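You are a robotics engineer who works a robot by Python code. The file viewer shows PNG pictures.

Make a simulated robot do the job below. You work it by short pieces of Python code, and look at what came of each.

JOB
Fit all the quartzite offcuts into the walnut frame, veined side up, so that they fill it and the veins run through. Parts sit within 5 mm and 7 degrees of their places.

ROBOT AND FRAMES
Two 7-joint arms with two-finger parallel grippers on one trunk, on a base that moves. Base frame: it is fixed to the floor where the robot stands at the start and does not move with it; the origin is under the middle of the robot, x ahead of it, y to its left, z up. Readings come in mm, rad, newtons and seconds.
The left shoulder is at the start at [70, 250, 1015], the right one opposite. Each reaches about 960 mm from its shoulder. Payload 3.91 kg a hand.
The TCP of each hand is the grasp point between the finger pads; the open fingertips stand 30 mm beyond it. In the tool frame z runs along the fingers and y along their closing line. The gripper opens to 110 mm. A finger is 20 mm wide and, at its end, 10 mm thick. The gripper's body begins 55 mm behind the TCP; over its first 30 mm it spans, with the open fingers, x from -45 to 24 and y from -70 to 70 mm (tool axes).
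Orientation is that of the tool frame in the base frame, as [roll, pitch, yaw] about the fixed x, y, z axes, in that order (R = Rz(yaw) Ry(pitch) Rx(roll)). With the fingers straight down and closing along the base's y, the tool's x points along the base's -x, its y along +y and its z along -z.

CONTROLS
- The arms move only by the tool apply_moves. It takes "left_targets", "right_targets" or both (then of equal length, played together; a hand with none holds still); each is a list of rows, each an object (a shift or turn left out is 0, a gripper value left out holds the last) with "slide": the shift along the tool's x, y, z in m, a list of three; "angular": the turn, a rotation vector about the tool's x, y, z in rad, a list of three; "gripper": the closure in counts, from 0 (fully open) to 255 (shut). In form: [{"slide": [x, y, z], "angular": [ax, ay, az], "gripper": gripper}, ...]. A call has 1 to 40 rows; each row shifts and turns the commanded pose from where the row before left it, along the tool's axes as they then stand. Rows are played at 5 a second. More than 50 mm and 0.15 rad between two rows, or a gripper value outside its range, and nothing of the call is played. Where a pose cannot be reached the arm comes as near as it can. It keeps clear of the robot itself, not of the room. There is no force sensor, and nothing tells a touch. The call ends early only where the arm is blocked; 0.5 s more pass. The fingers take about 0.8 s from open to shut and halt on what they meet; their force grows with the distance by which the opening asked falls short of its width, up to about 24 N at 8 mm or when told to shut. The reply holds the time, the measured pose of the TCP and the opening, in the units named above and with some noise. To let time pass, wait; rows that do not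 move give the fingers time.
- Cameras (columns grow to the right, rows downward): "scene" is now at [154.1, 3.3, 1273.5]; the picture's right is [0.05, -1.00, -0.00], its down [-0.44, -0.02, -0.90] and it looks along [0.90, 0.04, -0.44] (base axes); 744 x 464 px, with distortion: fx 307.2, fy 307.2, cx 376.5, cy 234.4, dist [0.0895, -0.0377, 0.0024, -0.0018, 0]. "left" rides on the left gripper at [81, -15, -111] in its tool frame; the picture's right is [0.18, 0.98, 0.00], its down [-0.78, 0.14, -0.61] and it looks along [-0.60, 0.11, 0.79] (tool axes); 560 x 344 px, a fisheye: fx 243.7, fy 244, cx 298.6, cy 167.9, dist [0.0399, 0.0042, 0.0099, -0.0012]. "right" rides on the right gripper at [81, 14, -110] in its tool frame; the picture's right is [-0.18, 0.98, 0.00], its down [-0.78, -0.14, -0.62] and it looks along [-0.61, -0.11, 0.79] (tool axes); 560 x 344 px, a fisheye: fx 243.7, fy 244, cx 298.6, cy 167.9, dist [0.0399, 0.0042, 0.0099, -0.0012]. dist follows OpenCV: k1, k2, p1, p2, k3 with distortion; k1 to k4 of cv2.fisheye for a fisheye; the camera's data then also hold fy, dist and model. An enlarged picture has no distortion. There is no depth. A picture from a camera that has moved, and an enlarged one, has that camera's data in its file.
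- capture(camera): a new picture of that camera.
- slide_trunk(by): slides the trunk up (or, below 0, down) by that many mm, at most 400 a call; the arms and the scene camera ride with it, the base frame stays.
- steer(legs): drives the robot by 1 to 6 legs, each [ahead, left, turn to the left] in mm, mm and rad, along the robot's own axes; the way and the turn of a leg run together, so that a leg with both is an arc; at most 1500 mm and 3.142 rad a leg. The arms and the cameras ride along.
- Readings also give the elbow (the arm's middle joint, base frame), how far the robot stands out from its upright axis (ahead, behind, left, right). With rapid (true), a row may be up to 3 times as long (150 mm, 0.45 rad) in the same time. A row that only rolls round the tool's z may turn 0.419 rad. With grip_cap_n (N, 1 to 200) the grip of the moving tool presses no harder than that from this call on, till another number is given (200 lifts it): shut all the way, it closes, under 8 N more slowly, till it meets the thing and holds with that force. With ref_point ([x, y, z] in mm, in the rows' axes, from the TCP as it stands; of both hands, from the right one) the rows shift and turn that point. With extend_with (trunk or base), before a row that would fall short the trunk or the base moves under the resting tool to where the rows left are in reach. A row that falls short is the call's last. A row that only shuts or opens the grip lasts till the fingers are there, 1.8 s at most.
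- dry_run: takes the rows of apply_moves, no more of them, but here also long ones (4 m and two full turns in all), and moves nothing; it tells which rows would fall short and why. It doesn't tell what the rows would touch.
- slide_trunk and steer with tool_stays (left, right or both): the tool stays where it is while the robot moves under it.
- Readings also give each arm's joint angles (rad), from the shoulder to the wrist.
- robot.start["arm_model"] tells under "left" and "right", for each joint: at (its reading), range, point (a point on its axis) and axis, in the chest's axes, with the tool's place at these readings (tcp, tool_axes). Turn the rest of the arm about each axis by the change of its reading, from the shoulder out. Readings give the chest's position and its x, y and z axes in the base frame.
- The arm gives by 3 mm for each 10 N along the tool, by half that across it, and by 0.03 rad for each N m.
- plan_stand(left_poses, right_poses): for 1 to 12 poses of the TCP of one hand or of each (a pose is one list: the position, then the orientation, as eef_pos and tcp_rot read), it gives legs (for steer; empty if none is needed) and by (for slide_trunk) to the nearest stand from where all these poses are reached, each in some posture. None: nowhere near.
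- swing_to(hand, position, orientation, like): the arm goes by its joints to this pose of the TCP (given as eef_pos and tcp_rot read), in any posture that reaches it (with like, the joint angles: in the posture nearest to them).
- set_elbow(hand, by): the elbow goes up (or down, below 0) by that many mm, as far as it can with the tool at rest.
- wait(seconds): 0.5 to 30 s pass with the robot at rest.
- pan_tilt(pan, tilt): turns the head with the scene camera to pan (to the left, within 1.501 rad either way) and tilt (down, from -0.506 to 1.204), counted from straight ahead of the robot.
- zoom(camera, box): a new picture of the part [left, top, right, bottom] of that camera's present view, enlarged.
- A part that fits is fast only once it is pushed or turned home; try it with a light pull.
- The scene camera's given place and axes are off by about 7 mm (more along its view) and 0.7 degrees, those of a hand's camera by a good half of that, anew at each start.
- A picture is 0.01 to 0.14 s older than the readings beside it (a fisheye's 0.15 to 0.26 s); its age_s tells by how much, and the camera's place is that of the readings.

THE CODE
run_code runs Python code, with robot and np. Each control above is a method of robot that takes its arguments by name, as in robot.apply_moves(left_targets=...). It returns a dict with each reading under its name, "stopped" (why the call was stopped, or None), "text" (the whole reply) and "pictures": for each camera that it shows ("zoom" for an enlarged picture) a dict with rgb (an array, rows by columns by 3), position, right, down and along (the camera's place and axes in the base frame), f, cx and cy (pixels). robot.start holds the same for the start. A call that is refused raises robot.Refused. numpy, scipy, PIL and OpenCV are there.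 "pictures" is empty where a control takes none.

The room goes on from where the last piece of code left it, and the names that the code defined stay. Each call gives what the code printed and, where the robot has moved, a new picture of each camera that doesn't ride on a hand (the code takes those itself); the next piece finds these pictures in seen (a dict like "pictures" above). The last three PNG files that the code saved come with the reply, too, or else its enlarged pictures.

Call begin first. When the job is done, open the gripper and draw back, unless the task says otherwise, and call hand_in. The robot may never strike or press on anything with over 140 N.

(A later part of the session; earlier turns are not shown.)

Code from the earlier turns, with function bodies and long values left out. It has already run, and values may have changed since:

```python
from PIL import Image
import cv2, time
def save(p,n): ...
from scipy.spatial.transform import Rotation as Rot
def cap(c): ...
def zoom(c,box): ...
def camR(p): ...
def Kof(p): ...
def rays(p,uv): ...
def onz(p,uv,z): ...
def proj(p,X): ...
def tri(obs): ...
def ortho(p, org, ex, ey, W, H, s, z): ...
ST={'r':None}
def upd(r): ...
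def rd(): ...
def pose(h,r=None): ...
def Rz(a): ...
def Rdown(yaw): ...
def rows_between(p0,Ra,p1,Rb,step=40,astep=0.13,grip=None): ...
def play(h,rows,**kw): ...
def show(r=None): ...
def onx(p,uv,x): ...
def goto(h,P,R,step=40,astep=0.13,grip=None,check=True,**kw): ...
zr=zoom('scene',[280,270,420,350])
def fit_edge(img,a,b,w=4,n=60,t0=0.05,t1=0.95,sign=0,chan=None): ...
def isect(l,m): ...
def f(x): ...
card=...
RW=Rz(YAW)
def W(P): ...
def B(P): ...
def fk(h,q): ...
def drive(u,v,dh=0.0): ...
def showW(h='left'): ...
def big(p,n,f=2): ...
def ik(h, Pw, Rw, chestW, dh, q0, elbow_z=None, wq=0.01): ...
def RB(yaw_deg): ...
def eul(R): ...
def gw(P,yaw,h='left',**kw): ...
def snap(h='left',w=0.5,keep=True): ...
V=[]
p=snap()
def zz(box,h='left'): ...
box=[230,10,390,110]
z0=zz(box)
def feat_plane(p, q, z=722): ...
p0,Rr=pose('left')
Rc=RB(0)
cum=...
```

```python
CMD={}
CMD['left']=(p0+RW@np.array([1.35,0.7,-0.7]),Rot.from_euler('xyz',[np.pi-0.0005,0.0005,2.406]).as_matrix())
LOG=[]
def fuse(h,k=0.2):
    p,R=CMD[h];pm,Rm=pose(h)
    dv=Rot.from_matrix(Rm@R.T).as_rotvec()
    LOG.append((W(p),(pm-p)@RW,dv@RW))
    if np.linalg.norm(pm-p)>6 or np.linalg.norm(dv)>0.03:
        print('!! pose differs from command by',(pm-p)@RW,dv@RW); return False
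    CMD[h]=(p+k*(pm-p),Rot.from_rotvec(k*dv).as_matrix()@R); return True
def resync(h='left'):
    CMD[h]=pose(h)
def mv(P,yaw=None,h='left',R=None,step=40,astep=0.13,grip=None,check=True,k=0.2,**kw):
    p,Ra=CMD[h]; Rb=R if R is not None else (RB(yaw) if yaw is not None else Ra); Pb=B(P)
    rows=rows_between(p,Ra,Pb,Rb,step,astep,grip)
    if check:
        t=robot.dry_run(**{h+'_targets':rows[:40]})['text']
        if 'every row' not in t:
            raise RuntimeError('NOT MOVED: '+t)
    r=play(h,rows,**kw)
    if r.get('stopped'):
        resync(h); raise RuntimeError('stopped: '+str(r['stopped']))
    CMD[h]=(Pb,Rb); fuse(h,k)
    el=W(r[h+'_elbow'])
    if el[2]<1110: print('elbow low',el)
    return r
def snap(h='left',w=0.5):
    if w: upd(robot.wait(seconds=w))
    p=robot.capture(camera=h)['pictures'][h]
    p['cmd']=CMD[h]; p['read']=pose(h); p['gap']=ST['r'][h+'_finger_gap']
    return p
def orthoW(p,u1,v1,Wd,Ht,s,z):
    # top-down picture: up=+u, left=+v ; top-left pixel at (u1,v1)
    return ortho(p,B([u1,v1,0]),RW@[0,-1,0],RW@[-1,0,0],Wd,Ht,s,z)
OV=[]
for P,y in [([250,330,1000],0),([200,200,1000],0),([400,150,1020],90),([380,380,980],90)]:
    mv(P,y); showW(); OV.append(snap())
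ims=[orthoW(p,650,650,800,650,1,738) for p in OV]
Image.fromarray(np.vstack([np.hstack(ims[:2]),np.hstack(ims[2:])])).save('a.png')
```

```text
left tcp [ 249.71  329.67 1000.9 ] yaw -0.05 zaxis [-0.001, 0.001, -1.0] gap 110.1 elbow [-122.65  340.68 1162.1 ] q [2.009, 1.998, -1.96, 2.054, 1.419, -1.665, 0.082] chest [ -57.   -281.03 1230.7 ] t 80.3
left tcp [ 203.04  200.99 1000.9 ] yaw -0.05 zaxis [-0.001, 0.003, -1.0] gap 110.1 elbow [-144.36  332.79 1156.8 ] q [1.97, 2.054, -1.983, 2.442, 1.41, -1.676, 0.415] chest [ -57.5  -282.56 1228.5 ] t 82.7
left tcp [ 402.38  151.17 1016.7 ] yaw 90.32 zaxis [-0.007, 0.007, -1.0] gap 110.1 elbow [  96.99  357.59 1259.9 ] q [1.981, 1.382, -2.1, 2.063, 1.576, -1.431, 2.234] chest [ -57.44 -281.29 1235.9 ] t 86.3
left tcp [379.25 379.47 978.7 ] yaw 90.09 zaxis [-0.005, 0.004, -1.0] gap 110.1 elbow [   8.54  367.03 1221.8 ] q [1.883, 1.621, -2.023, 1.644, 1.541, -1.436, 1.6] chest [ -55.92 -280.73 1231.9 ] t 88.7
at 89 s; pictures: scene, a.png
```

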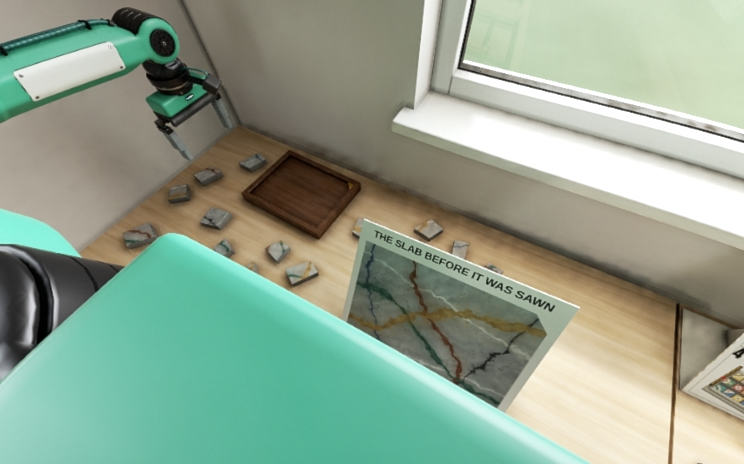

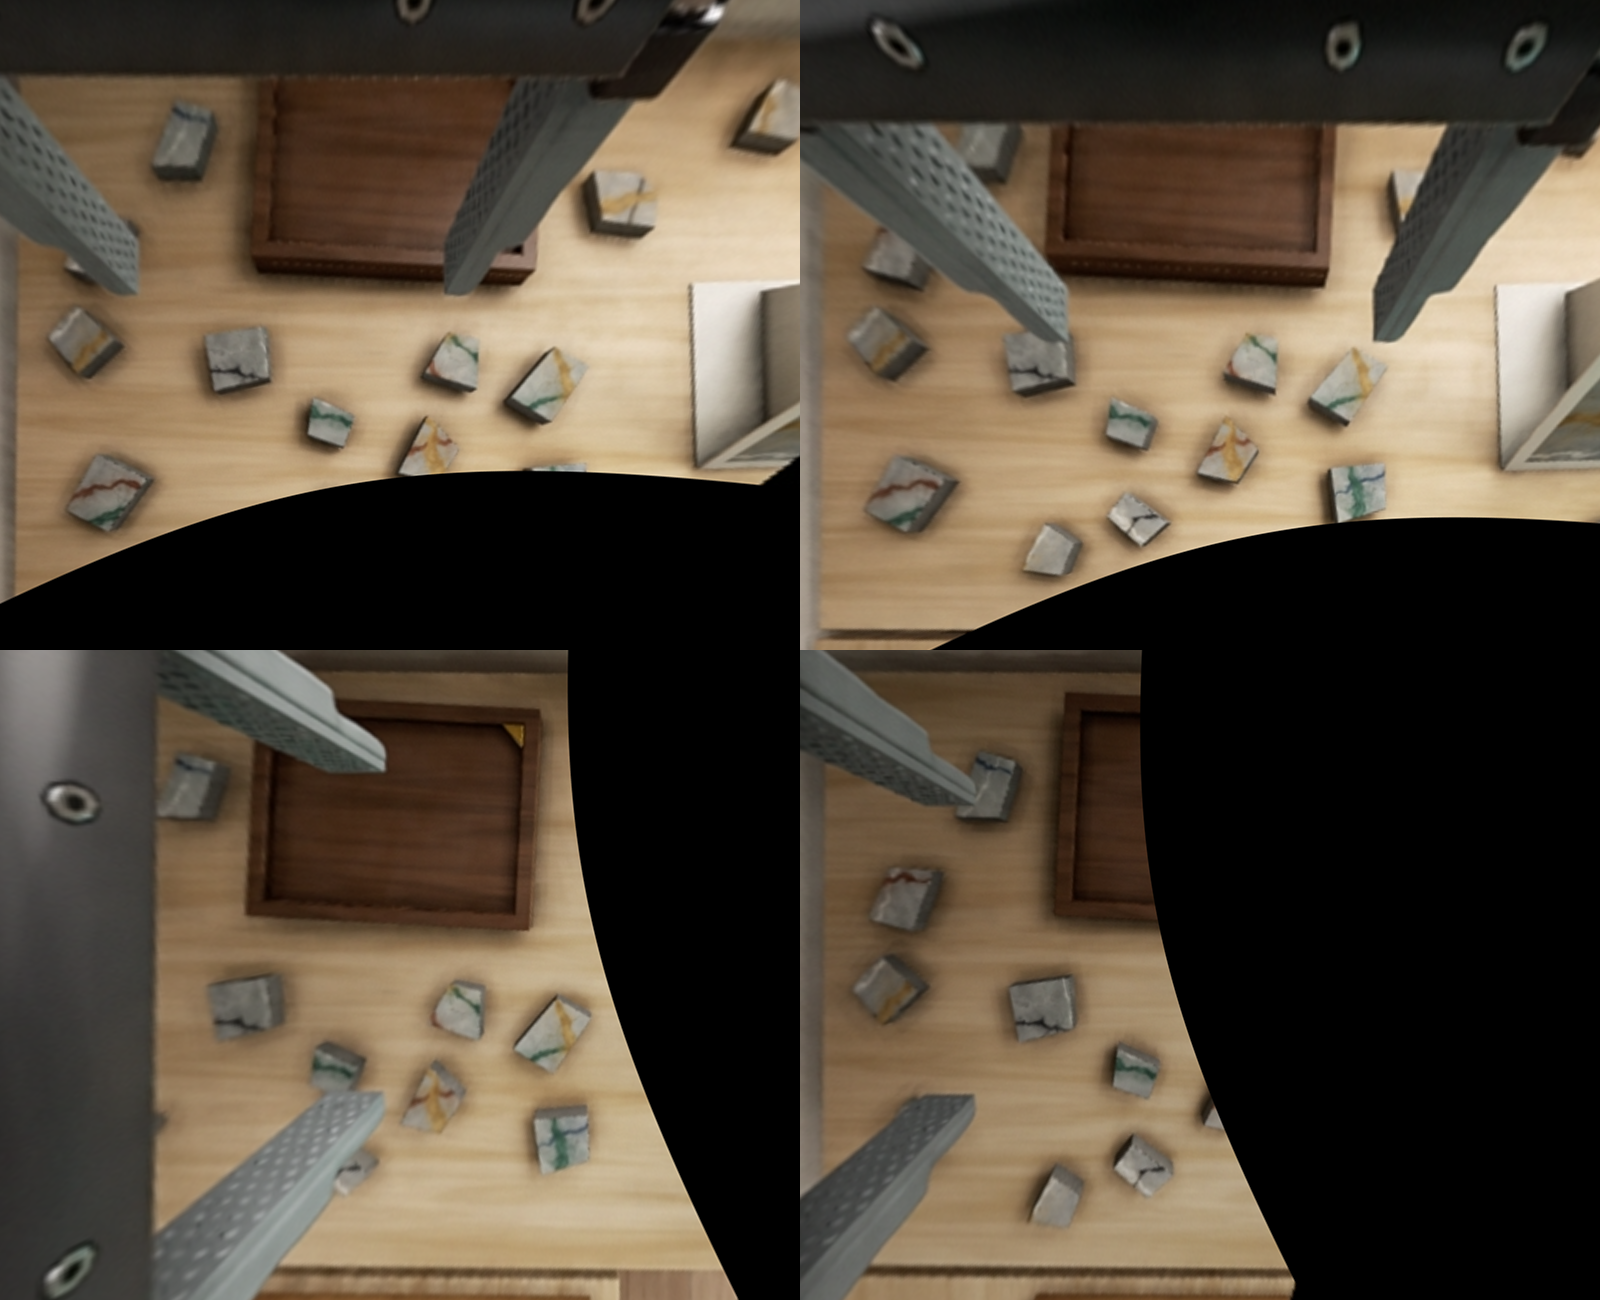

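```python
PC={1:(508,463),2:(400,548),3:(308,567),4:(290,412),5:(226,320),6:(158,542),7:(100,400),8:(130,313),9:(197,222),10:(287,196),11:(265,102),12:(158,92),13:(450,28),14:(533,-120),15:(520,-200),16:(500,-290),17:(115,-168),18:(133,-467)}
occ=np.zeros((344,560),np.uint8)
cv2.fillPoly(occ,[np.array([[140,180],[178,128],[203,105],[219,106],[220,138],[194,192],[405,219],[376,162],[384,135],[398,136],[412,158],[425,162],[450,218],[478,262],[505,344],[85,344],[85,300],[110,215],[122,180]],np.int32)],1)
def visible(p,Pw,rad=35):
    X=B(np.array(Pw)+np.array([[rad*np.cos(a),rad*np.sin(a),0] for a in np.arange(0,6.28,0.785)]))
    uv=proj(p,X)
    if uv[:,0].min()<40 or uv[:,0].max()>540 or uv[:,1].min()<2 or uv[:,1].max()>300: return None
    if occ[uv[:,1].astype(int),uv[:,0].astype(int)].any(): return None
    return uv
def zoom_on(p,Pw,rad=48,h='left'):
    X=B(np.array(Pw)+np.array([[rad*np.cos(a),rad*np.sin(a),0] for a in np.arange(0,6.28,0.785)]))
    uv=proj(p,X); c=(uv.min(0)+uv.max(0))/2; s=max((uv.max(0)-uv.min(0)).max()/2,30)
    box=[max(0,c[0]-s),max(0,c[1]-s),min(560,c[0]+s),min(344,c[1]+s)]
    z=robot.zoom(camera=h,box=[int(round(b)) for b in box])['pictures']['zoom']; return z
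VIEWS=[]
def survey(P,yaw,ids=None,maxd=330,R=None):
    mv(P,yaw,R=R); p=snap(w=0.7); v={'p':p,'z':{},'read':pose('left'),'cmd':CMD['left']}
    for i,c in PC.items():
        if ids and i not in ids: continue
        Pw=[*c,738]
        if np.linalg.norm(B(Pw)-p['position'])<maxd and visible(p,Pw,28) is not None: v['z'][i]=zoom_on(p,Pw)
    VIEWS.append(v); print(len(VIEWS)-1,P,yaw,list(v['z']),'elbow',W(ST['r']['left_elbow']).round(),'J7',ST['r']['left_joint angles'][6],'dev',LOG[-1][1],LOG[-1][2]*1000)
    return v
mv([330,250,960],60)
upd(robot.slide_trunk(by=40)); resync()
for P,y in [([260,200,900],90),([230,120,860],90),([250,260,850],45),([250,160,860],0),([240,300,850],0),([230,250,900],-45),([230,220,850],-90),([250,330,850],-90),([260,230,880],135)]:
    survey(P,y)
```

```text
0 [260, 200, 900] 90 [9, 10] elbow [ -33.  365. 1254.] J7 2.147 dev [-0.67  1.04 -0.3 ] [ 3.    0.58 -5.42]
1 [230, 120, 860] 90 [9, 11, 12] elbow [  33.  369. 1251.] J7 2.545 dev [-0.56 -0.43  1.5 ] [-0.99 -3.59  3.58]
2 [250, 260, 850] 45 [5, 7, 8, 10] elbow [ -28.  368. 1264.] J7 1.225 dev [ 0.62  0.95 -1.9 ] [ 0.29 -2.54  1.98]
3 [250, 160, 860] 0 [5, 9, 10] elbow [  21.  368. 1257.] J7 0.801 dev [ 0.15 -0.41  0.8 ] [1.59 3.   1.19]
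4 [240, 300, 850] 0 [5, 11] elbow [ -43.  366. 1271.] J7 0.291 dev [ 2.27  1.66 -0.5 ] [-1.6   3.    2.19]
5 [230, 250, 900] -45 [4, 5, 9, 10] elbow [ -70.  362. 1280.] J7 -0.372 dev [-0.28  0.97 -0.5 ] [ 1.83 -0.42 -5.41]
6 [230, 220, 850] -90 [9, 10, 11] elbow [ -20.  368. 1270.] J7 -0.965 dev [ 0.21 -1.2  -1.1 ] [1.   2.59 0.99]
7 [250, 330, 850] -90 [5, 9] elbow [ -40.  366. 1272.] J7 -1.365 dev [-3.15 -2.23  1.6 ] [-1.    2.59  2.99]
8 [260, 230, 880] 135 [5, 9, 10, 12] elbow [ 217.  264. 1437.] J7 -2.854 dev [ 0.85 -0.51  0.6 ] [2.54 0.29 1.18]
at 119 s; pictures: scene, 243_zoom.png, 244_zoom.png, 245_zoom.png
```

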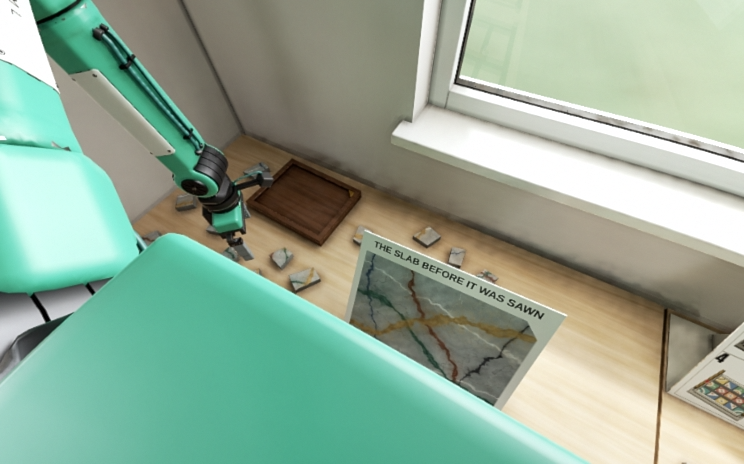

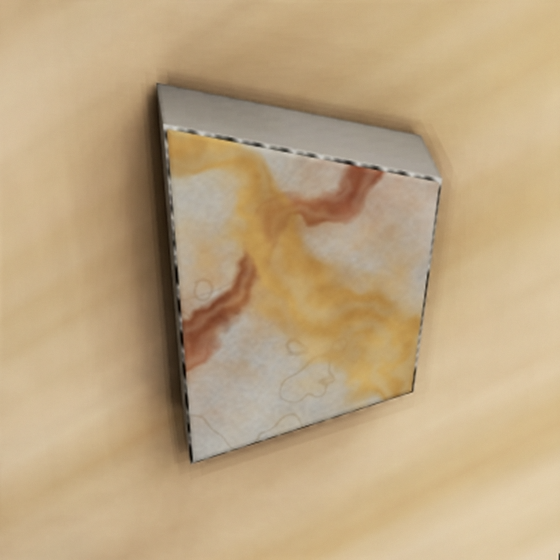

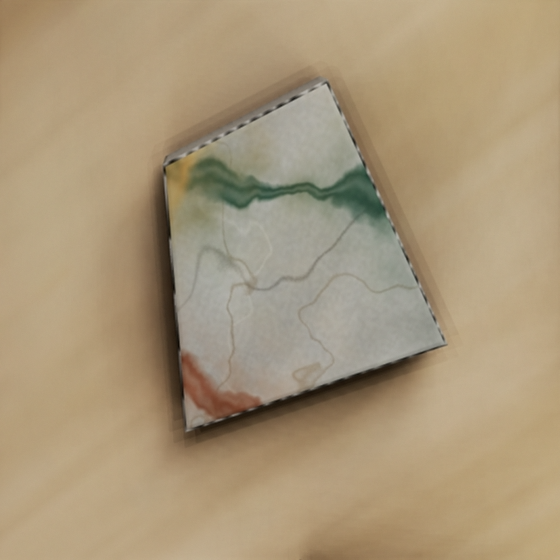

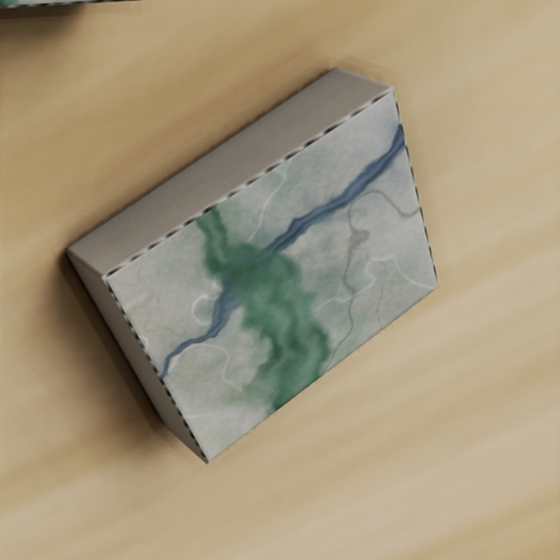

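```python
mv([300,260,900],-135); mv([320,280,900],-45); mv([320,300,900],45); showW()
survey([200,470,900],90,maxd=360)
survey([330,480,880],90,maxd=360)
mv([400,400,900],45)
upd(robot.slide_trunk(by=-40)); resync()
survey([450,430,870],45,maxd=360)
survey([440,270,960],0,maxd=300)
big(VIEWS[-1]['p'],'a.png')
survey([440,60,900],0,maxd=300)
big(VIEWS[-1]['p'],'b.png')
```

```text
left tcp [319.96 297.87 899.6 ] yaw 45.0 zaxis [-0.002, 0.002, -1.0] gap 110.1 elbow [ 205.44  266.36 1444.5 ] q [-0.771, 2.311, -0.429, 1.888, 2.349, -0.274, 0.661] chest [ -56.25 -281.56 1266.9 ] t 128.3
9 [200, 470, 900] 90 [6, 7] elbow [  59.  339. 1407.] J7 0.88 dev [ 0.74  2.77 -0.4 ] [-4.    1.6  -4.42]
10 [330, 480, 880] 90 [1, 3, 7] elbow [ 107.  351. 1339.] J7 1.093 dev [ 1.04 -1.23  0.6 ] [ 1.   -0.6  -7.42]
11 [450, 430, 870] 45 [1, 3] elbow [ 176.  328. 1295.] J7 0.485 dev [-0.49 -2.4  -0.3 ] [-0.29  2.54 -1.02]
12 [440, 270, 960] 0 [] elbow [ 138.  320. 1370.] J7 0.227 dev [-0.76  1.01  0.4 ] [ 3.59 -1.01 -7.81]
13 [440, 60, 900] 0 [13] elbow [ 273.  232. 1378.] J7 0.885 dev [0.25 0.32 1.2 ] [-3.6  -1.99 -5.81]
at 143 s; pictures: scene, a.png, b.png
```

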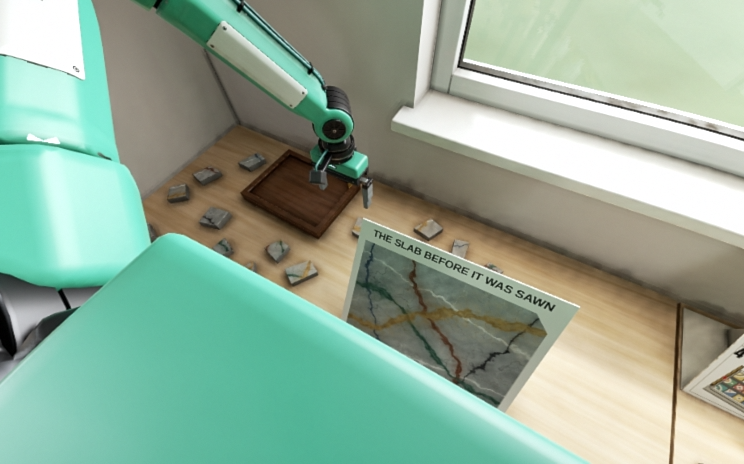

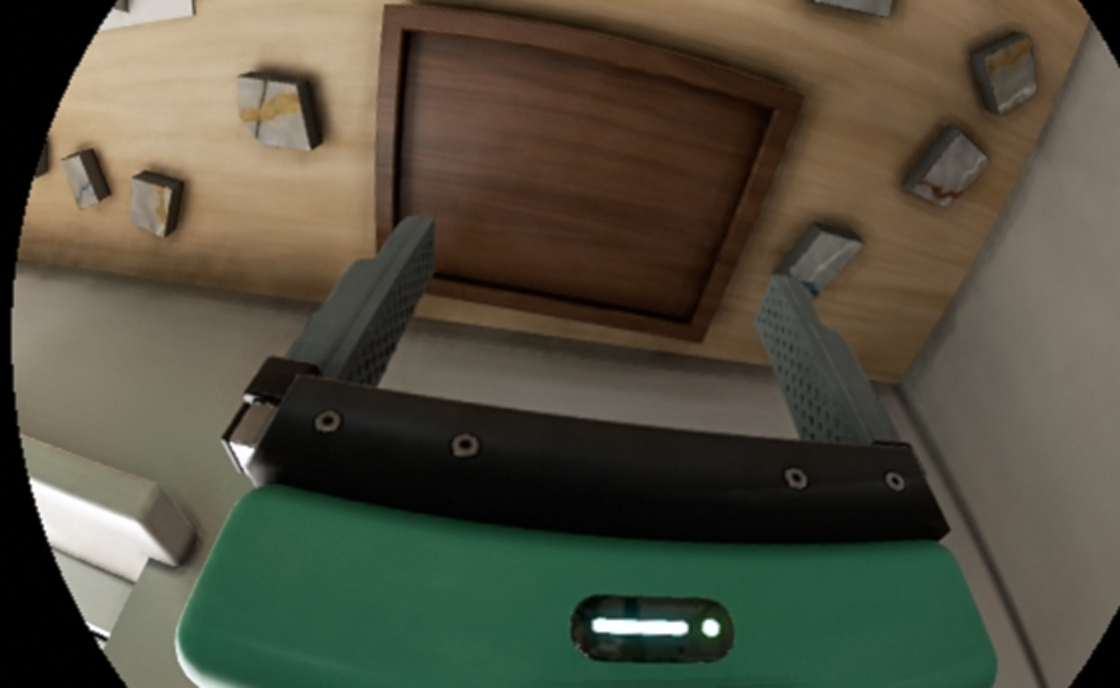

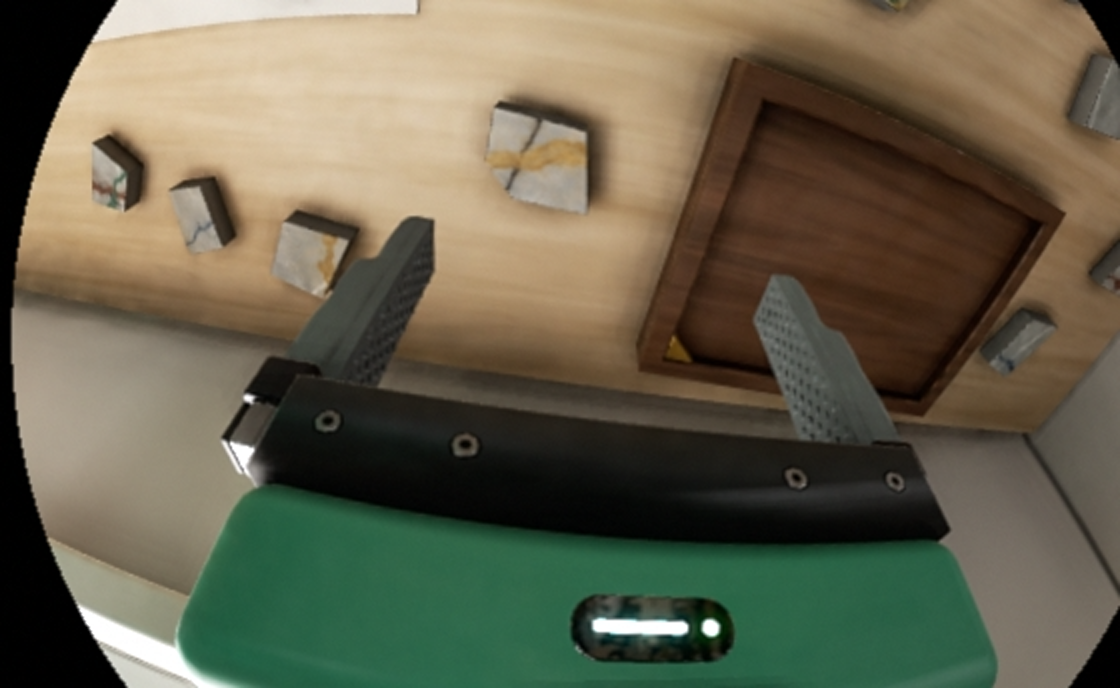

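```python
showW()
FR=[]
def frame_zooms():
    p=snap(w=0.5); v={'p':p,'z':{},'read':pose('left'),'cmd':CMD['left']}
    for n,c in {'nl':(396,385),'nr':(385,135),'fr':(572,130),'fl':(586,375)}.items():
        if visible(p,[*c,745],12) is not None: v['z'][n]=zoom_on(p,[*c,745],45)
    FR.append(v); print(list(v['z']))
frame_zooms()
mv([420,60,1060],0)
survey([430,-130,1070],0,maxd=520,ids=[13,14,15,16]); showW(); big(VIEWS[-1]['p'],'a.png')
survey([430,-270,1070],0,maxd=520,ids=[13,14,15,16]); showW(); big(VIEWS[-1]['p'],'b.png')
```

```text
left tcp [440.41  60.6  901.2 ] yaw -0.33 zaxis [0.002, -0.004, -1.0] gap 110.1 elbow [ 272.95  232.21 1378.5 ] q [-0.988, 2.405, 0.33, 1.981, 1.737, -0.675, 0.885] chest [ -55.01 -283.68 1227.7 ] t 143.1
['nl', 'nr', 'fr', 'fl']
14 [430, -130, 1070] 0 [13, 14, 15, 16] elbow [ 291.  175. 1423.] J7 1.206 dev [2.19 0.42 0.6 ] [-0.6  -2.   -3.81]
left tcp [ 432.   -129.22 1070.6 ] yaw -0.22 zaxis [0.002, -0.002, -1.0] gap 110.1 elbow [ 290.88  175.22 1422.7 ] q [-0.929, 2.553, 0.894, 2.068, 1.936, -1.098, 1.206] chest [ -55.04 -284.24 1227.9 ] t 147.4
Traceback (most recent call last):
  File "code26", line 12, in <module>
    survey([430,-270,1070],0,maxd=520,ids=[13,14,15,16]); showW(); big(VIEWS[-1]['p'],'b.png')
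    ~~~~~~^^^^^^^^^^^^^^^^^^^^^^^^^^^^^^^^^^^^^^^^^^^^^^
  File "code24", line 19, in survey
    mv(P,yaw,R=R); p=snap(w=0.7); v={'p':p,'z':{},'read':pose('left'),'cmd':CMD['left']}
    ~~^^^^^^^^^^^
  File "code23", line 20, in mv
    raise RuntimeError('NOT MOVED: '+t)
RuntimeError: NOT MOVED: left hand would fall short: row 2, 3, 4 (row 2: joint 1, 2 at its end (1 is at the shoulder); short by 27.0 mm and 0.0 rad; another posture of the arm reaches the last pose; with extend_with the robot looks for a place from which the rows are in reach)
at 147 s; pictures: scene, a.png
```

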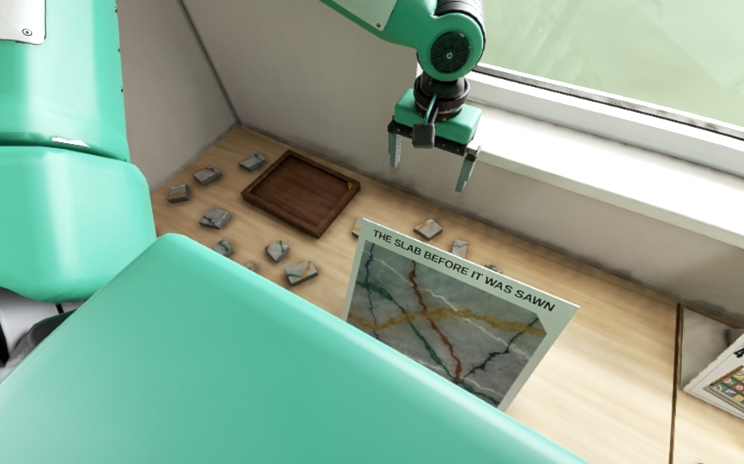

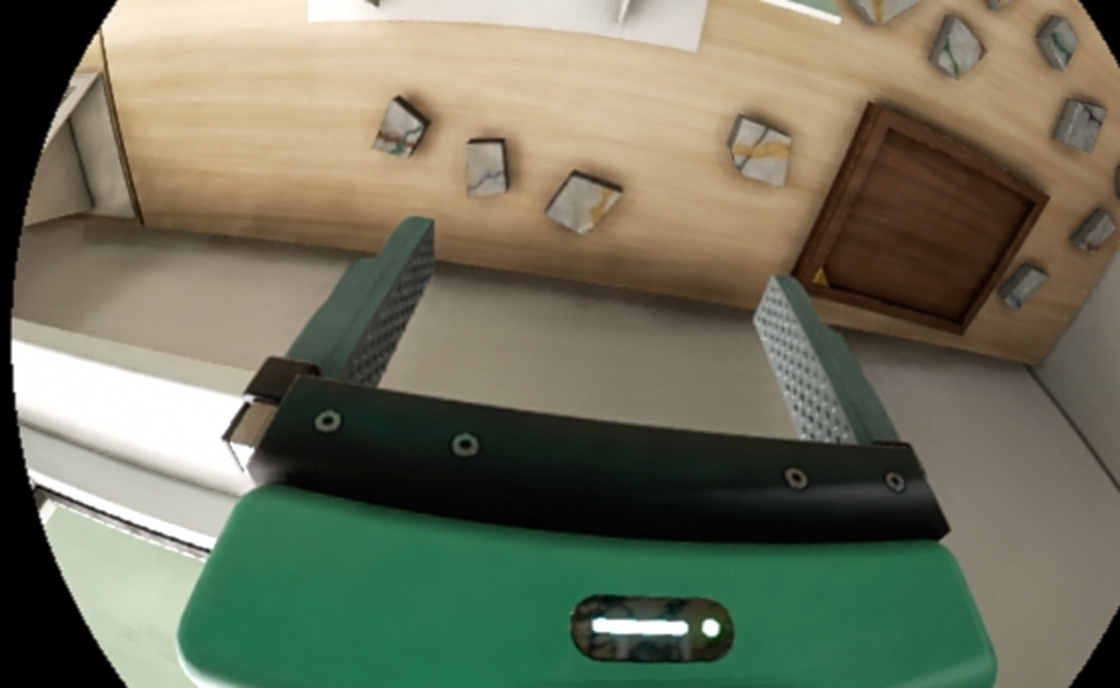

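```python
def best_view(i):
    c=[(np.linalg.norm(B([*PC[i],738])-v['z'][i]['position']),k) for k,v in enumerate(VIEWS) if i in v['z']]
    return min(c)[1] if c else None
def patch(p,c,z=738,s=0.24,N=400):
    return orthoW(p,c[0]+s*N/2,c[1]+s*N/2,N,N,s,z)
tiles=[]
for i in range(1,19):
    k=best_view(i)
    if k is not None: im=patch(VIEWS[k]['z'][i],PC[i])
    elif i>=17: im=patch(zr,PC[i])
    else: im=patch(VIEWS[10]['p'],PC[i])
    im=im.copy(); cv2.putText(im,f'{i} v{k}',(5,20),0,0.7,(255,0,0),2); tiles.append(cv2.resize(im,(300,300),interpolation=cv2.INTER_AREA))
Image.fromarray(np.vstack([np.hstack(tiles[j*6:j*6+6]) for j in range(3)])).save('a.png')
```

```text
at 147 s; pictures: a.png
```

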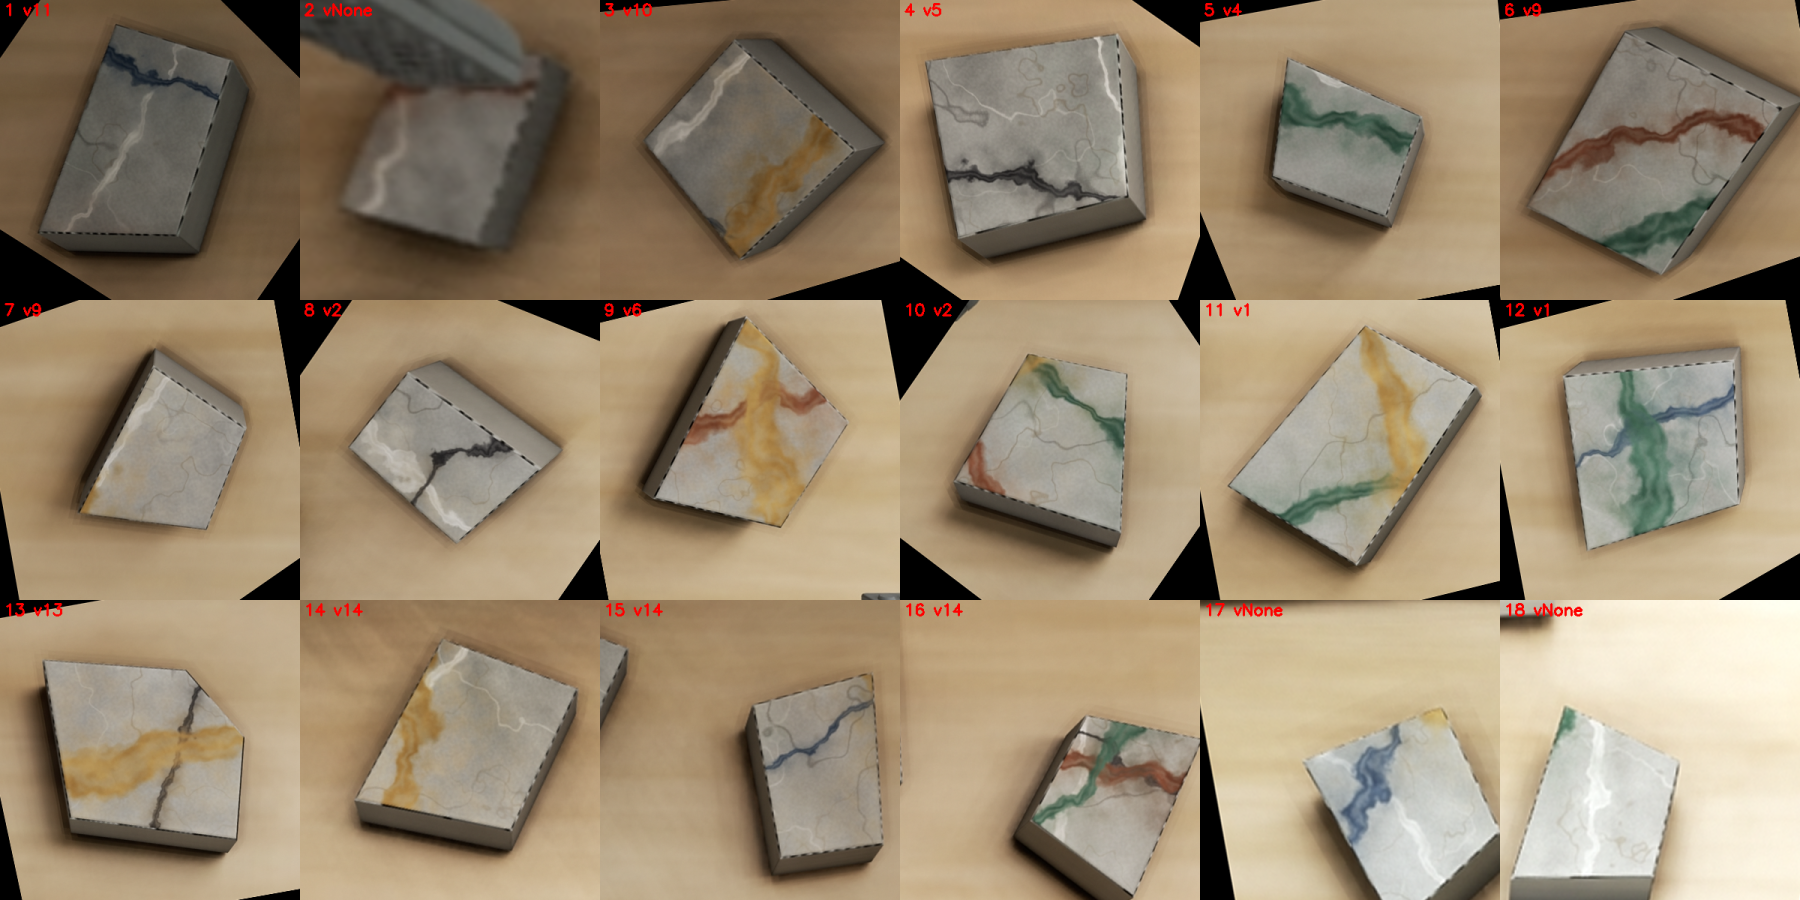

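```python
TC={1:[(116,25),(231,61),(179,235),(39,232)],3:[(45,145),(135,42),(255,148),(142,259)],4:[(26,62),(215,35),(227,196),(58,236)],5:[(87,58),(220,117),(188,213),(73,176)],
6:[(125,32),(281,108),(161,274),(29,207)],7:[(155,67),(246,128),(206,229),(80,211)],8:[(108,72),(238,168),(157,242),(49,145)],9:[(146,16),(247,124),(181,227),(54,197)],
10:[(128,53),(227,74),(219,232),(55,181)],11:[(165,26),(276,87),(156,264),(28,185)],12:[(64,77),(234,61),(238,203),(88,250)],13:[(44,61),(187,70),(243,137),(236,238),(70,218)],
14:[(143,39),(277,89),(211,230),(56,201)],15:[(154,105),(272,73),(282,243),(179,257)],16:[(187,115),(305,138),(233,295),(130,222)],17:[(103,160),(243,107),(297,233),(195,315)],18:[(65,106),(179,160),(150,277),(11,277)],
2:[(120,30),(237,62),(190,243),(42,207)]}
POLY0={i:np.array([[PC[i][0]+48-0.32*y,PC[i][1]+48-0.32*x] for x,y in TC[i]]) for i in TC}
for i in TC: PC[i]=tuple(POLY0[i].mean(0))
SRC={i:(VIEWS[best_view(i)]['z'][i] if best_view(i) is not None else (zr if i>=17 else VIEWS[10]['p'])) for i in TC}
def feats(im,mask=None,s1=1.0,s2=12):
    L=np.log(im.astype(np.float32)+8)
    F=np.dstack([L.mean(2),1.2*(L[...,0]-L[...,1]),0.8*(0.5*(L[...,0]+L[...,1])-L[...,2])])
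    m=np.ones(im.shape[:2],np.float32) if mask is None else mask.astype(np.float32)
    def nb(s): return cv2.GaussianBlur(F*m[...,None],(0,0),s)/np.maximum(cv2.GaussianBlur(m,(0,0),s),1e-3)[...,None]
    return ((nb(s1)-nb(s2))*m[...,None]).astype(np.float32)
def polymask(shape,pts,er=0):
    m=np.zeros(shape,np.uint8); cv2.fillPoly(m,[np.round(np.array(pts)*16).astype(np.int32)],1,shift=4)
    if er: m=cv2.erode(m,cv2.getStructuringElement(cv2.MORPH_ELLIPSE,(2*er+1,2*er+1)),borderValue=0)
    return m
card2=cv2.resize(card,(400,300),interpolation=cv2.INTER_AREA)   # 0.6 mm/px if 240 wide
CF=cv2.copyMakeBorder(feats(card2,None,0.8,12),90,90,90,90,cv2.BORDER_CONSTANT,value=0)
COARSE={}
for i in sorted(TC):
    c=np.array(PC[i]);N=160;s=0.6
    im=cv2.resize(patch(SRC[i],c,738,0.2,N*3),(N,N),interpolation=cv2.INTER_AREA)
    pp=np.c_[(c[1]-POLY0[i][:,1])/s+N/2,(c[0]-POLY0[i][:,0])/s+N/2]
    m=polymask((N,N),pp,3); F=feats(im,m,0.8,12)
    res=[]
    for a in range(0,360,3):
        M=cv2.getRotationMatrix2D((N/2,N/2),a,1);Fr=cv2.warpAffine(F,M,(N,N));mr=cv2.warpAffine(m.astype(np.float32),M,(N,N))
        num=cv2.matchTemplate(CF,Fr,cv2.TM_CCORR); den=cv2.matchTemplate((CF**2).sum(2),mr,cv2.TM_CCORR)
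        sc=num/np.sqrt(np.maximum(den,0.3*(Fr**2).sum())*(Fr**2).sum())
        _,mx,_,loc=cv2.minMaxLoc(sc);res.append((mx,a,(loc[0]+N/2-90)*s,(loc[1]+N/2-90)*s))
    res.sort(reverse=True);b=res[0];sec=[r for r in res if abs((r[1]-b[1]+180)%360-180)>20 or np.hypot(r[2]-b[2],r[3]-b[3])>10][0]
    COARSE[i]=b; print(i,np.round(b,2),np.round(sec,2))
vis=card.copy()
for i,b in COARSE.items():
    c=np.array(PC[i]);pp=np.c_[(c[1]-POLY0[i][:,1]),(c[0]-POLY0[i][:,0])]
    M=cv2.getRotationMatrix2D((0,0),b[1],1);q=(pp@M[:,:2].T+b[2:4])/0.24
    cv2.polylines(vis,[q.astype(np.int32)],True,(255,0,255),1);cv2.putText(vis,str(i),tuple(q.mean(0).astype(int)),0,0.8,(0,0,255),2)
Image.fromarray(vis).save('a.png')
```

```text
1 [  0.93 108.    33.    19.8 ] [  0.67  93.   219.   109.2 ]
2 [  0.6 108.   93.   20.4] [  0.51 144.   144.    78.  ]
3 [  0.92 132.    23.4  153.6 ] [  0.57 333.   153.6   28.8 ]
4 [  0.96 261.   212.4  114.6 ] [  0.67  84.   189.    80.4 ]
5 [  0.96  18.   219.   162.  ] [  0.79 339.   114.   120.  ]
6 [  0.95 300.   153.   114.  ] [  0.69 312.   133.2   97.8 ]
7 [  0.76 294.   169.2   68.4 ] [  0.45 120.   130.2   21.  ]
8 [  0.99 219.   215.4   68.4 ] [  0.68  33.   201.6   82.8 ]
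9 [  0.95 120.   121.2   67.2 ] [ 0.55 99.   88.8  25.2 ]
10 [  0.94 195.    72.    66.6 ] [  0.62   3.    97.8  116.4 ]
11 [  0.96 126.    86.4  112.2 ] [  0.54 345.   237.   139.8 ]
12 [ 0.97 84.   25.8  66.  ] [  0.57 225.   138.6  136.8 ]
13 [  0.92   3.   212.4   24.6 ] [  0.54 183.   225.    28.8 ]
14 [  0.93 114.   153.    23.4 ] [  0.56  54.   166.8   92.4 ]
15 [  0.9 261.   25.8 111. ] [ 0.72 51.   21.   27.6 ]
16 [  0.99 294.   173.4  160.8 ] [  0.62 114.   185.4  145.2 ]
17 [  0.95  60.    73.2  156.  ] [  0.66 249.   117.6  133.2 ]
18 [  0.88 285.   125.4  158.4 ] [  0.66 120.   246.   130.8 ]
at 147 s; pictures: a.png
```

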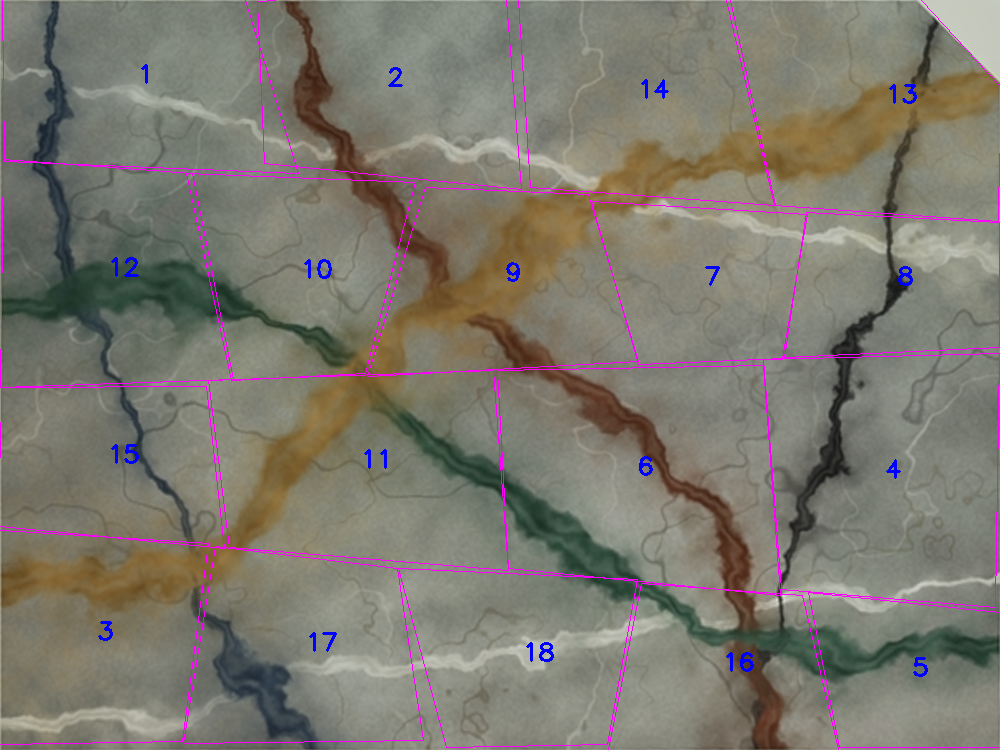

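```python
CS=0.24
def XY2W(XY,z): XY=np.atleast_2d(XY); return np.c_[-XY[:,1],-XY[:,0],np.full(len(XY),z)]
def W2XY(P): P=np.atleast_2d(P); return np.c_[-P[:,1],-P[:,0]]
def r2(a): return np.array([[np.cos(a),-np.sin(a)],[np.sin(a),np.cos(a)]])
def T2(a,t): T=np.eye(3);T[:2,:2]=r2(a);T[:2,2]=t;return T
def ap(T,q):
    q=np.atleast_2d(q);r=np.c_[q,np.ones(len(q))]@T.T;return r[:,:2]/r[:,2:]
def ang(T): return np.arctan2(T[1,0]-T[0,1],T[0,0]+T[1,1])
POLY={};TP={}
for i,b in COARSE.items():
    c=np.array(PC[i]);pp=np.c_[(c[1]-POLY0[i][:,1]),(c[0]-POLY0[i][:,0])]
    M=cv2.getRotationMatrix2D((0,0),b[1],1)[:,:2];POLY[i]=pp@M.T+b[2:4]
    T=np.eye(3);T[:2,:2]=M.T;T[:2,2]=np.array([-c[1],-c[0]])-M.T@np.array(b[2:4]);TP[i]=T
def cardgrid(poly,mar=6,s=CS):
    lo=np.floor((poly.min(0)-mar)/s).astype(int);hi=np.ceil((poly.max(0)+mar)/s).astype(int)
    xs=np.arange(lo[0],hi[0]);ys=np.arange(lo[1],hi[1]);gx,gy=np.meshgrid(xs*s,ys*s)
    return np.dstack([gx,gy]),lo
def sample(p,fn,G):
    # fn: card mm -> base 3D
    uv=proj(p,fn(G.reshape(-1,2))).reshape(G.shape).astype(np.float32)
    h,w=p['rgb'].shape[:2]
    ok=(uv[...,0]>1)&(uv[...,0]<w-2)&(uv[...,1]>1)&(uv[...,1]<h-2)
    sc=np.linalg.norm(uv[G.shape[0]//2,G.shape[1]//2]-uv[G.shape[0]//2,G.shape[1]//2+1])
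    src=p['rgb'] if sc<1.3 else cv2.GaussianBlur(p['rgb'],(0,0),0.4*sc)
    return cv2.remap(src,uv[...,0],uv[...,1],cv2.INTER_CUBIC),ok
def align(p,i,T,z=738,model='homog',iters=3,er=7,extra=None,fn3=None,s1s=(4,2,1.5)):
    fn3=fn3 or (lambda XY:B(XY2W(XY,z)))
    G,lo=cardgrid(POLY[i]);sh=G.shape[:2]
    ref=cv2.remap(card,(G[...,0]/CS).astype(np.float32),(G[...,1]/CS).astype(np.float32),cv2.INTER_LINEAR,borderMode=cv2.BORDER_REPLICATE)
    m0=polymask(sh,POLY[i]/CS-lo,er); c=POLY[i].mean(0)
    for it in range(iters):
        s1=s1s[min(it,len(s1s)-1)]
        for sub in range(6):
            im,ok=sample(p,lambda q:fn3(ap(T,q)),G); m=m0&ok
            if extra is not None: m=m&extra(fn3(ap(T,G.reshape(-1,2)))).reshape(sh)
            A=feats(ref,m,s1,20);Bf=feats(im,m,s1,20)
            mm=cv2.erode(m.astype(np.uint8),np.ones((3,3),np.uint8)).astype(bool)
            g=np.array([(A[mm][:,k]*Bf[mm][:,k]).sum()/(Bf[mm][:,k]**2).sum() for k in range(3)])
            g=np.clip(np.sqrt((A[mm]**2).sum(0)/(Bf[mm]**2).sum(0)),0.3,2); Bf=Bf*g
            gy,gx=np.gradient((A+Bf)/2,axis=(0,1));gx=gx[mm]/CS;gy=gy[mm]/CS
            x=(G[mm][:,0]-c[0])[:,None];y=(G[mm][:,1]-c[1])[:,None]
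            md='euclid' if it==0 else model
            if md=='euclid': J=[gx,gy,-y*gx+x*gy]
            else: J=[gx,gy,x*gx,y*gx,x*gy,y*gy]+([-(x*gx+y*gy)*x,-(x*gx+y*gy)*y] if md=='homog' else [])
            J=np.stack([j.ravel() for j in J],1);e=(A-Bf)[mm].ravel()
            w=1/np.sqrt(1+(e/(2.5*e.std()))**2)
            d=np.linalg.lstsq(J*w[:,None],e*w,rcond=None)[0]
            if md=='euclid': D=T2(d[2],d[:2])
            else:
                D=np.array([[1+d[2],d[3],d[0]],[d[4],1+d[5],d[1]],[0,0,1.]])
                if md=='homog': D[2,:2]=d[6:8]
            T=T@T2(0,c)@D@T2(0,-c);T=T/T[2,2] if model!='homog' else T
            if np.abs(ap(D,POLY[i]-c)-(POLY[i]-c)).max()<0.02: break
    ncc=(A[mm]*Bf[mm]).sum()/np.sqrt((A[mm]**2).sum()*(Bf[mm]**2).sum())
    return T,ncc,im,m
def search(p,i,T,z=738,rng=10,angs=(0,),fn3=None,extra=None):
    fn3=fn3 or (lambda XY:B(XY2W(XY,z)))
    s=0.48;c=POLY[i].mean(0);n=int(rng/s)
    G,lo=cardgrid(POLY[i],1,s);G2,lo2=cardgrid(POLY[i],1+rng,s)
    ref=cv2.remap(cv2.GaussianBlur(card,(0,0),0.8),(G[...,0]/CS).astype(np.float32),(G[...,1]/CS).astype(np.float32),cv2.INTER_LINEAR,borderMode=cv2.BORDER_REPLICATE)
    m=polymask(G.shape[:2],POLY[i]/s-lo,7);F=feats(ref,None,0.8,4)*m[...,None];best=(-1,)
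    for a in angs:
        Ta=T@T2(0,c)@T2(np.radians(a),[0,0])@T2(0,-c)
        im,ok=sample(p,lambda q:fn3(ap(Ta,q)),G2)
        if extra is not None: ok=ok&extra(fn3(ap(Ta,G2.reshape(-1,2)))).reshape(ok.shape)
        I=feats(im,ok,0.8,4);I=np.clip(I,-0.25,0.25)
        num=cv2.matchTemplate(I,F.astype(np.float32),cv2.TM_CCORR);den=cv2.matchTemplate((I**2).sum(2),m.astype(np.float32),cv2.TM_CCORR)
        sc=num/np.sqrt(np.maximum(den,0.1*(F**2).sum())*(F**2).sum());_,mx,_,loc=cv2.minMaxLoc(sc)
        if mx>best[0]: best=(mx,Ta@T2(0,(np.array(loc)+lo2-lo)*s),a)
    return best
OBS=[]
t0=time.time()
for k,v in enumerate(VIEWS):
    for i,z in v['z'].items():
        sc,T,a=search(z,i,TP[i],angs=(-3,0,3))
        T,ncc,im,m=align(z,i,T,model='affine')
        c=POLY[i].mean(0);q=c+0.6*(POLY[i]-c)
        OBS.append({'k':k,'i':i,'q':q,'uv':proj(z,B(XY2W(ap(T,q),738))),'z':z,'ncc':ncc,'T':T})
        print(k,i,round(sc,2),round(ncc,3),XY2W(ap(T,c),738)[0,:2],round(np.degrees(ang(T)),2),np.round(np.linalg.svd(T[:2,:2])[1],3).tolist())
print(time.time()-t0)
```

```text
0 9 0.96 0.996 [193.79 218.74] 119.44 [1.02, 1.018]
0 10 0.9 0.994 [291.23 191.81] -166.25 [1.019, 1.018]
1 9 0.95 0.997 [194.63 222.52] 119.44 [1.026, 1.024]
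1 11 0.92 0.996 [268.29  99.74] 126.38 [1.025, 1.023]
1 12 0.94 0.997 [158.35  89.7 ] 84.55 [1.028, 1.021]
2 5 0.94 0.997 [225.12 323.71] 19.69 [1.033, 1.028]
2 7 0.89 0.969 [ 93.17 403.16] -65.84 [1.033, 1.028]
2 8 0.91 0.998 [127.29 316.91] -141.58 [1.036, 1.032]
2 10 0.91 0.994 [291.12 193.04] -166.12 [1.03, 1.028]
3 5 0.94 0.998 [228.73 328.5 ] 19.45 [1.027, 1.026]
3 9 0.93 0.996 [196.64 225.63] 119.44 [1.028, 1.027]
3 10 0.92 0.994 [294.67 198.49] -166.2 [1.028, 1.025]
4 5 0.94 0.998 [228.76 322.42] 19.5 [1.026, 1.024]
4 11 0.94 0.996 [270.06  96.94] 126.38 [1.025, 1.022]
5 4 0.88 0.998 [295.64 417.71] -98.11 [1.021, 1.019]
5 5 0.94 0.998 [229.02 324.64] 19.43 [1.023, 1.018]
5 9 0.94 0.996 [197.09 222.44] 119.46 [1.022, 1.02]
5 10 0.93 0.993 [294.85 195.41] -166.21 [1.024, 1.022]
6 9 0.94 0.996 [199.46 219.49] 119.52 [1.028, 1.027]
6 10 0.91 0.993 [297.85 192.05] -166.14 [1.03, 1.03]
6 11 0.92 0.995 [273.25  96.03] 126.5 [1.028, 1.026]
7 5 0.95 0.998 [232.41 320.03] 19.41 [1.028, 1.025]
7 9 0.94 0.996 [200.33 217.29] 119.45 [1.028, 1.027]
8 5 0.93 0.998 [227.75 318.83] 19.45 [1.02, 1.014]
8 9 0.96 0.996 [195.99 217.06] 119.48 [1.018, 1.017]
8 10 0.9 0.994 [293.29 190.2 ] -166.22 [1.019, 1.017]
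8 12 0.97 0.996 [159.69  84.89] 84.58 [1.023, 1.016]
9 6 0.84 0.998 [156.11 542.26] -58.25 [1.022, 1.019]
9 7 0.88 0.985 [ 96.81 392.94] -66.17 [1.019, 1.016]
10 1 0.9 0.995 [514.21 463.4 ] 107.25 [1.026, 1.02]
10 3 0.9 0.994 [308.04 568.33] 132.25 [1.024, 1.022]
10 7 0.89 0.98 [ 92.34 393.33] -66.09 [1.02, 1.018]
11 1 0.91 0.995 [511.24 465.62] 107.19 [1.019, 1.013]
11 3 0.94 0.995 [306.04 569.84] 132.2 [1.018, 1.017]
13 13 0.9 0.995 [451.8  25.8] 4.06 [1.019, 1.018]
14 13 0.9 0.995 [450.3   28.84] 4.02 [1.012, 1.01]
14 14 0.91 0.989 [ 535.97 -127.31] 115.16 [1.007, 1.005]
14 15 0.93 0.991 [ 513.03 -222.81] -97.83 [1.01, 1.006]
14 16 0.96 0.997 [ 486.1  -310.43] -66.4 [1.006, 1.003]
41.91303014755249
at 147 s; pictures: none, as the robot has not moved
```

```python
def Rtilt(yaw,pitch=0,roll=0): return RB(yaw)@Rot.from_rotvec([0,np.radians(pitch),0]).as_matrix()@Rot.from_rotvec([np.radians(roll),0,0]).as_matrix()
mv([420,100,1060],0); mv([330,230,920],0); showW()
n0=len(VIEWS)
for P,y,pi,ro in [([270,220,850],0,28,0),([250,220,850],0,-25,0),([260,210,850],0,0,28),([260,230,850],0,0,-28),([250,220,850],60,-20,0),([250,200,850],60,25,0)]:
    try: survey(P,y,R=Rtilt(y,pi,ro),ids=[5,9,10,11,4])
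    except RuntimeError as e: print(e)
mv([330,300,900],60)
survey([390,470,870],80,ids=[1,2,3]); showW()
```

```text
left tcp [329.68 231.17 920.4 ] yaw 0.07 zaxis [0.001, -0.001, -1.0] gap 110.1 elbow [ -11.64  364.15 1178.7 ] q [-0.721, 1.405, 0.473, 2.072, 1.337, -1.407, 0.428] chest [ -57.48 -282.13 1230.6 ] t 151.6
15 [270, 220, 850] 0 [9, 10] elbow [ 119.  351. 1275.] J7 0.433 dev [-0.24  2.46  0.3 ] [-2.29  2.31  2.41]
16 [250, 220, 850] 0 [4, 5, 10, 11] elbow [   1.  357. 1324.] J7 1.433 dev [-1.16 -1.09  2.  ] [-2.35  1.33  2.1 ]
17 [260, 210, 850] 0 [5, 9, 10, 11] elbow [ 257.  242. 1386.] J7 1.503 dev [-0.34  0.22  0.  ] [-0.9  -1.    2.19]
18 [260, 230, 850] 0 [5, 11] elbow [ 222.  280. 1363.] J7 1.513 dev [-0.65 -0.78 -0.3 ] [-1.09 -3.    6.19]
19 [250, 220, 850] 60 [5, 9, 10] elbow [  70.  355. 1308.] J7 2.295 dev [-0.45 -1.12 -0.7 ] [-2.77  3.33  0.72]
20 [250, 200, 850] 60 [9, 10, 11] elbow [  73.  352. 1312.] J7 1.042 dev [-0.42  0.04 -2.1 ] [-3.53 -2.76 -1.88]
21 [390, 470, 870] 80 [1, 2] elbow [ 120.  347. 1296.] J7 1.026 dev [-0.53  0.78  4.7 ] [0.27 1.57 2.11]
left tcp [389.03 470.52 873.5 ] yaw 80.12 zaxis [-0.001, 0.002, -1.0] gap 110.1 elbow [ 119.72  346.6  1296.1 ] q [-0.866, 1.892, 0.042, 1.257, 2.149, -0.878, 1.026] chest [ -54.88 -281.13 1225.3 ] t 171.0
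at 171 s; pictures: scene, 348_zoom.png, 355_zoom.png, 356_zoom.png
```

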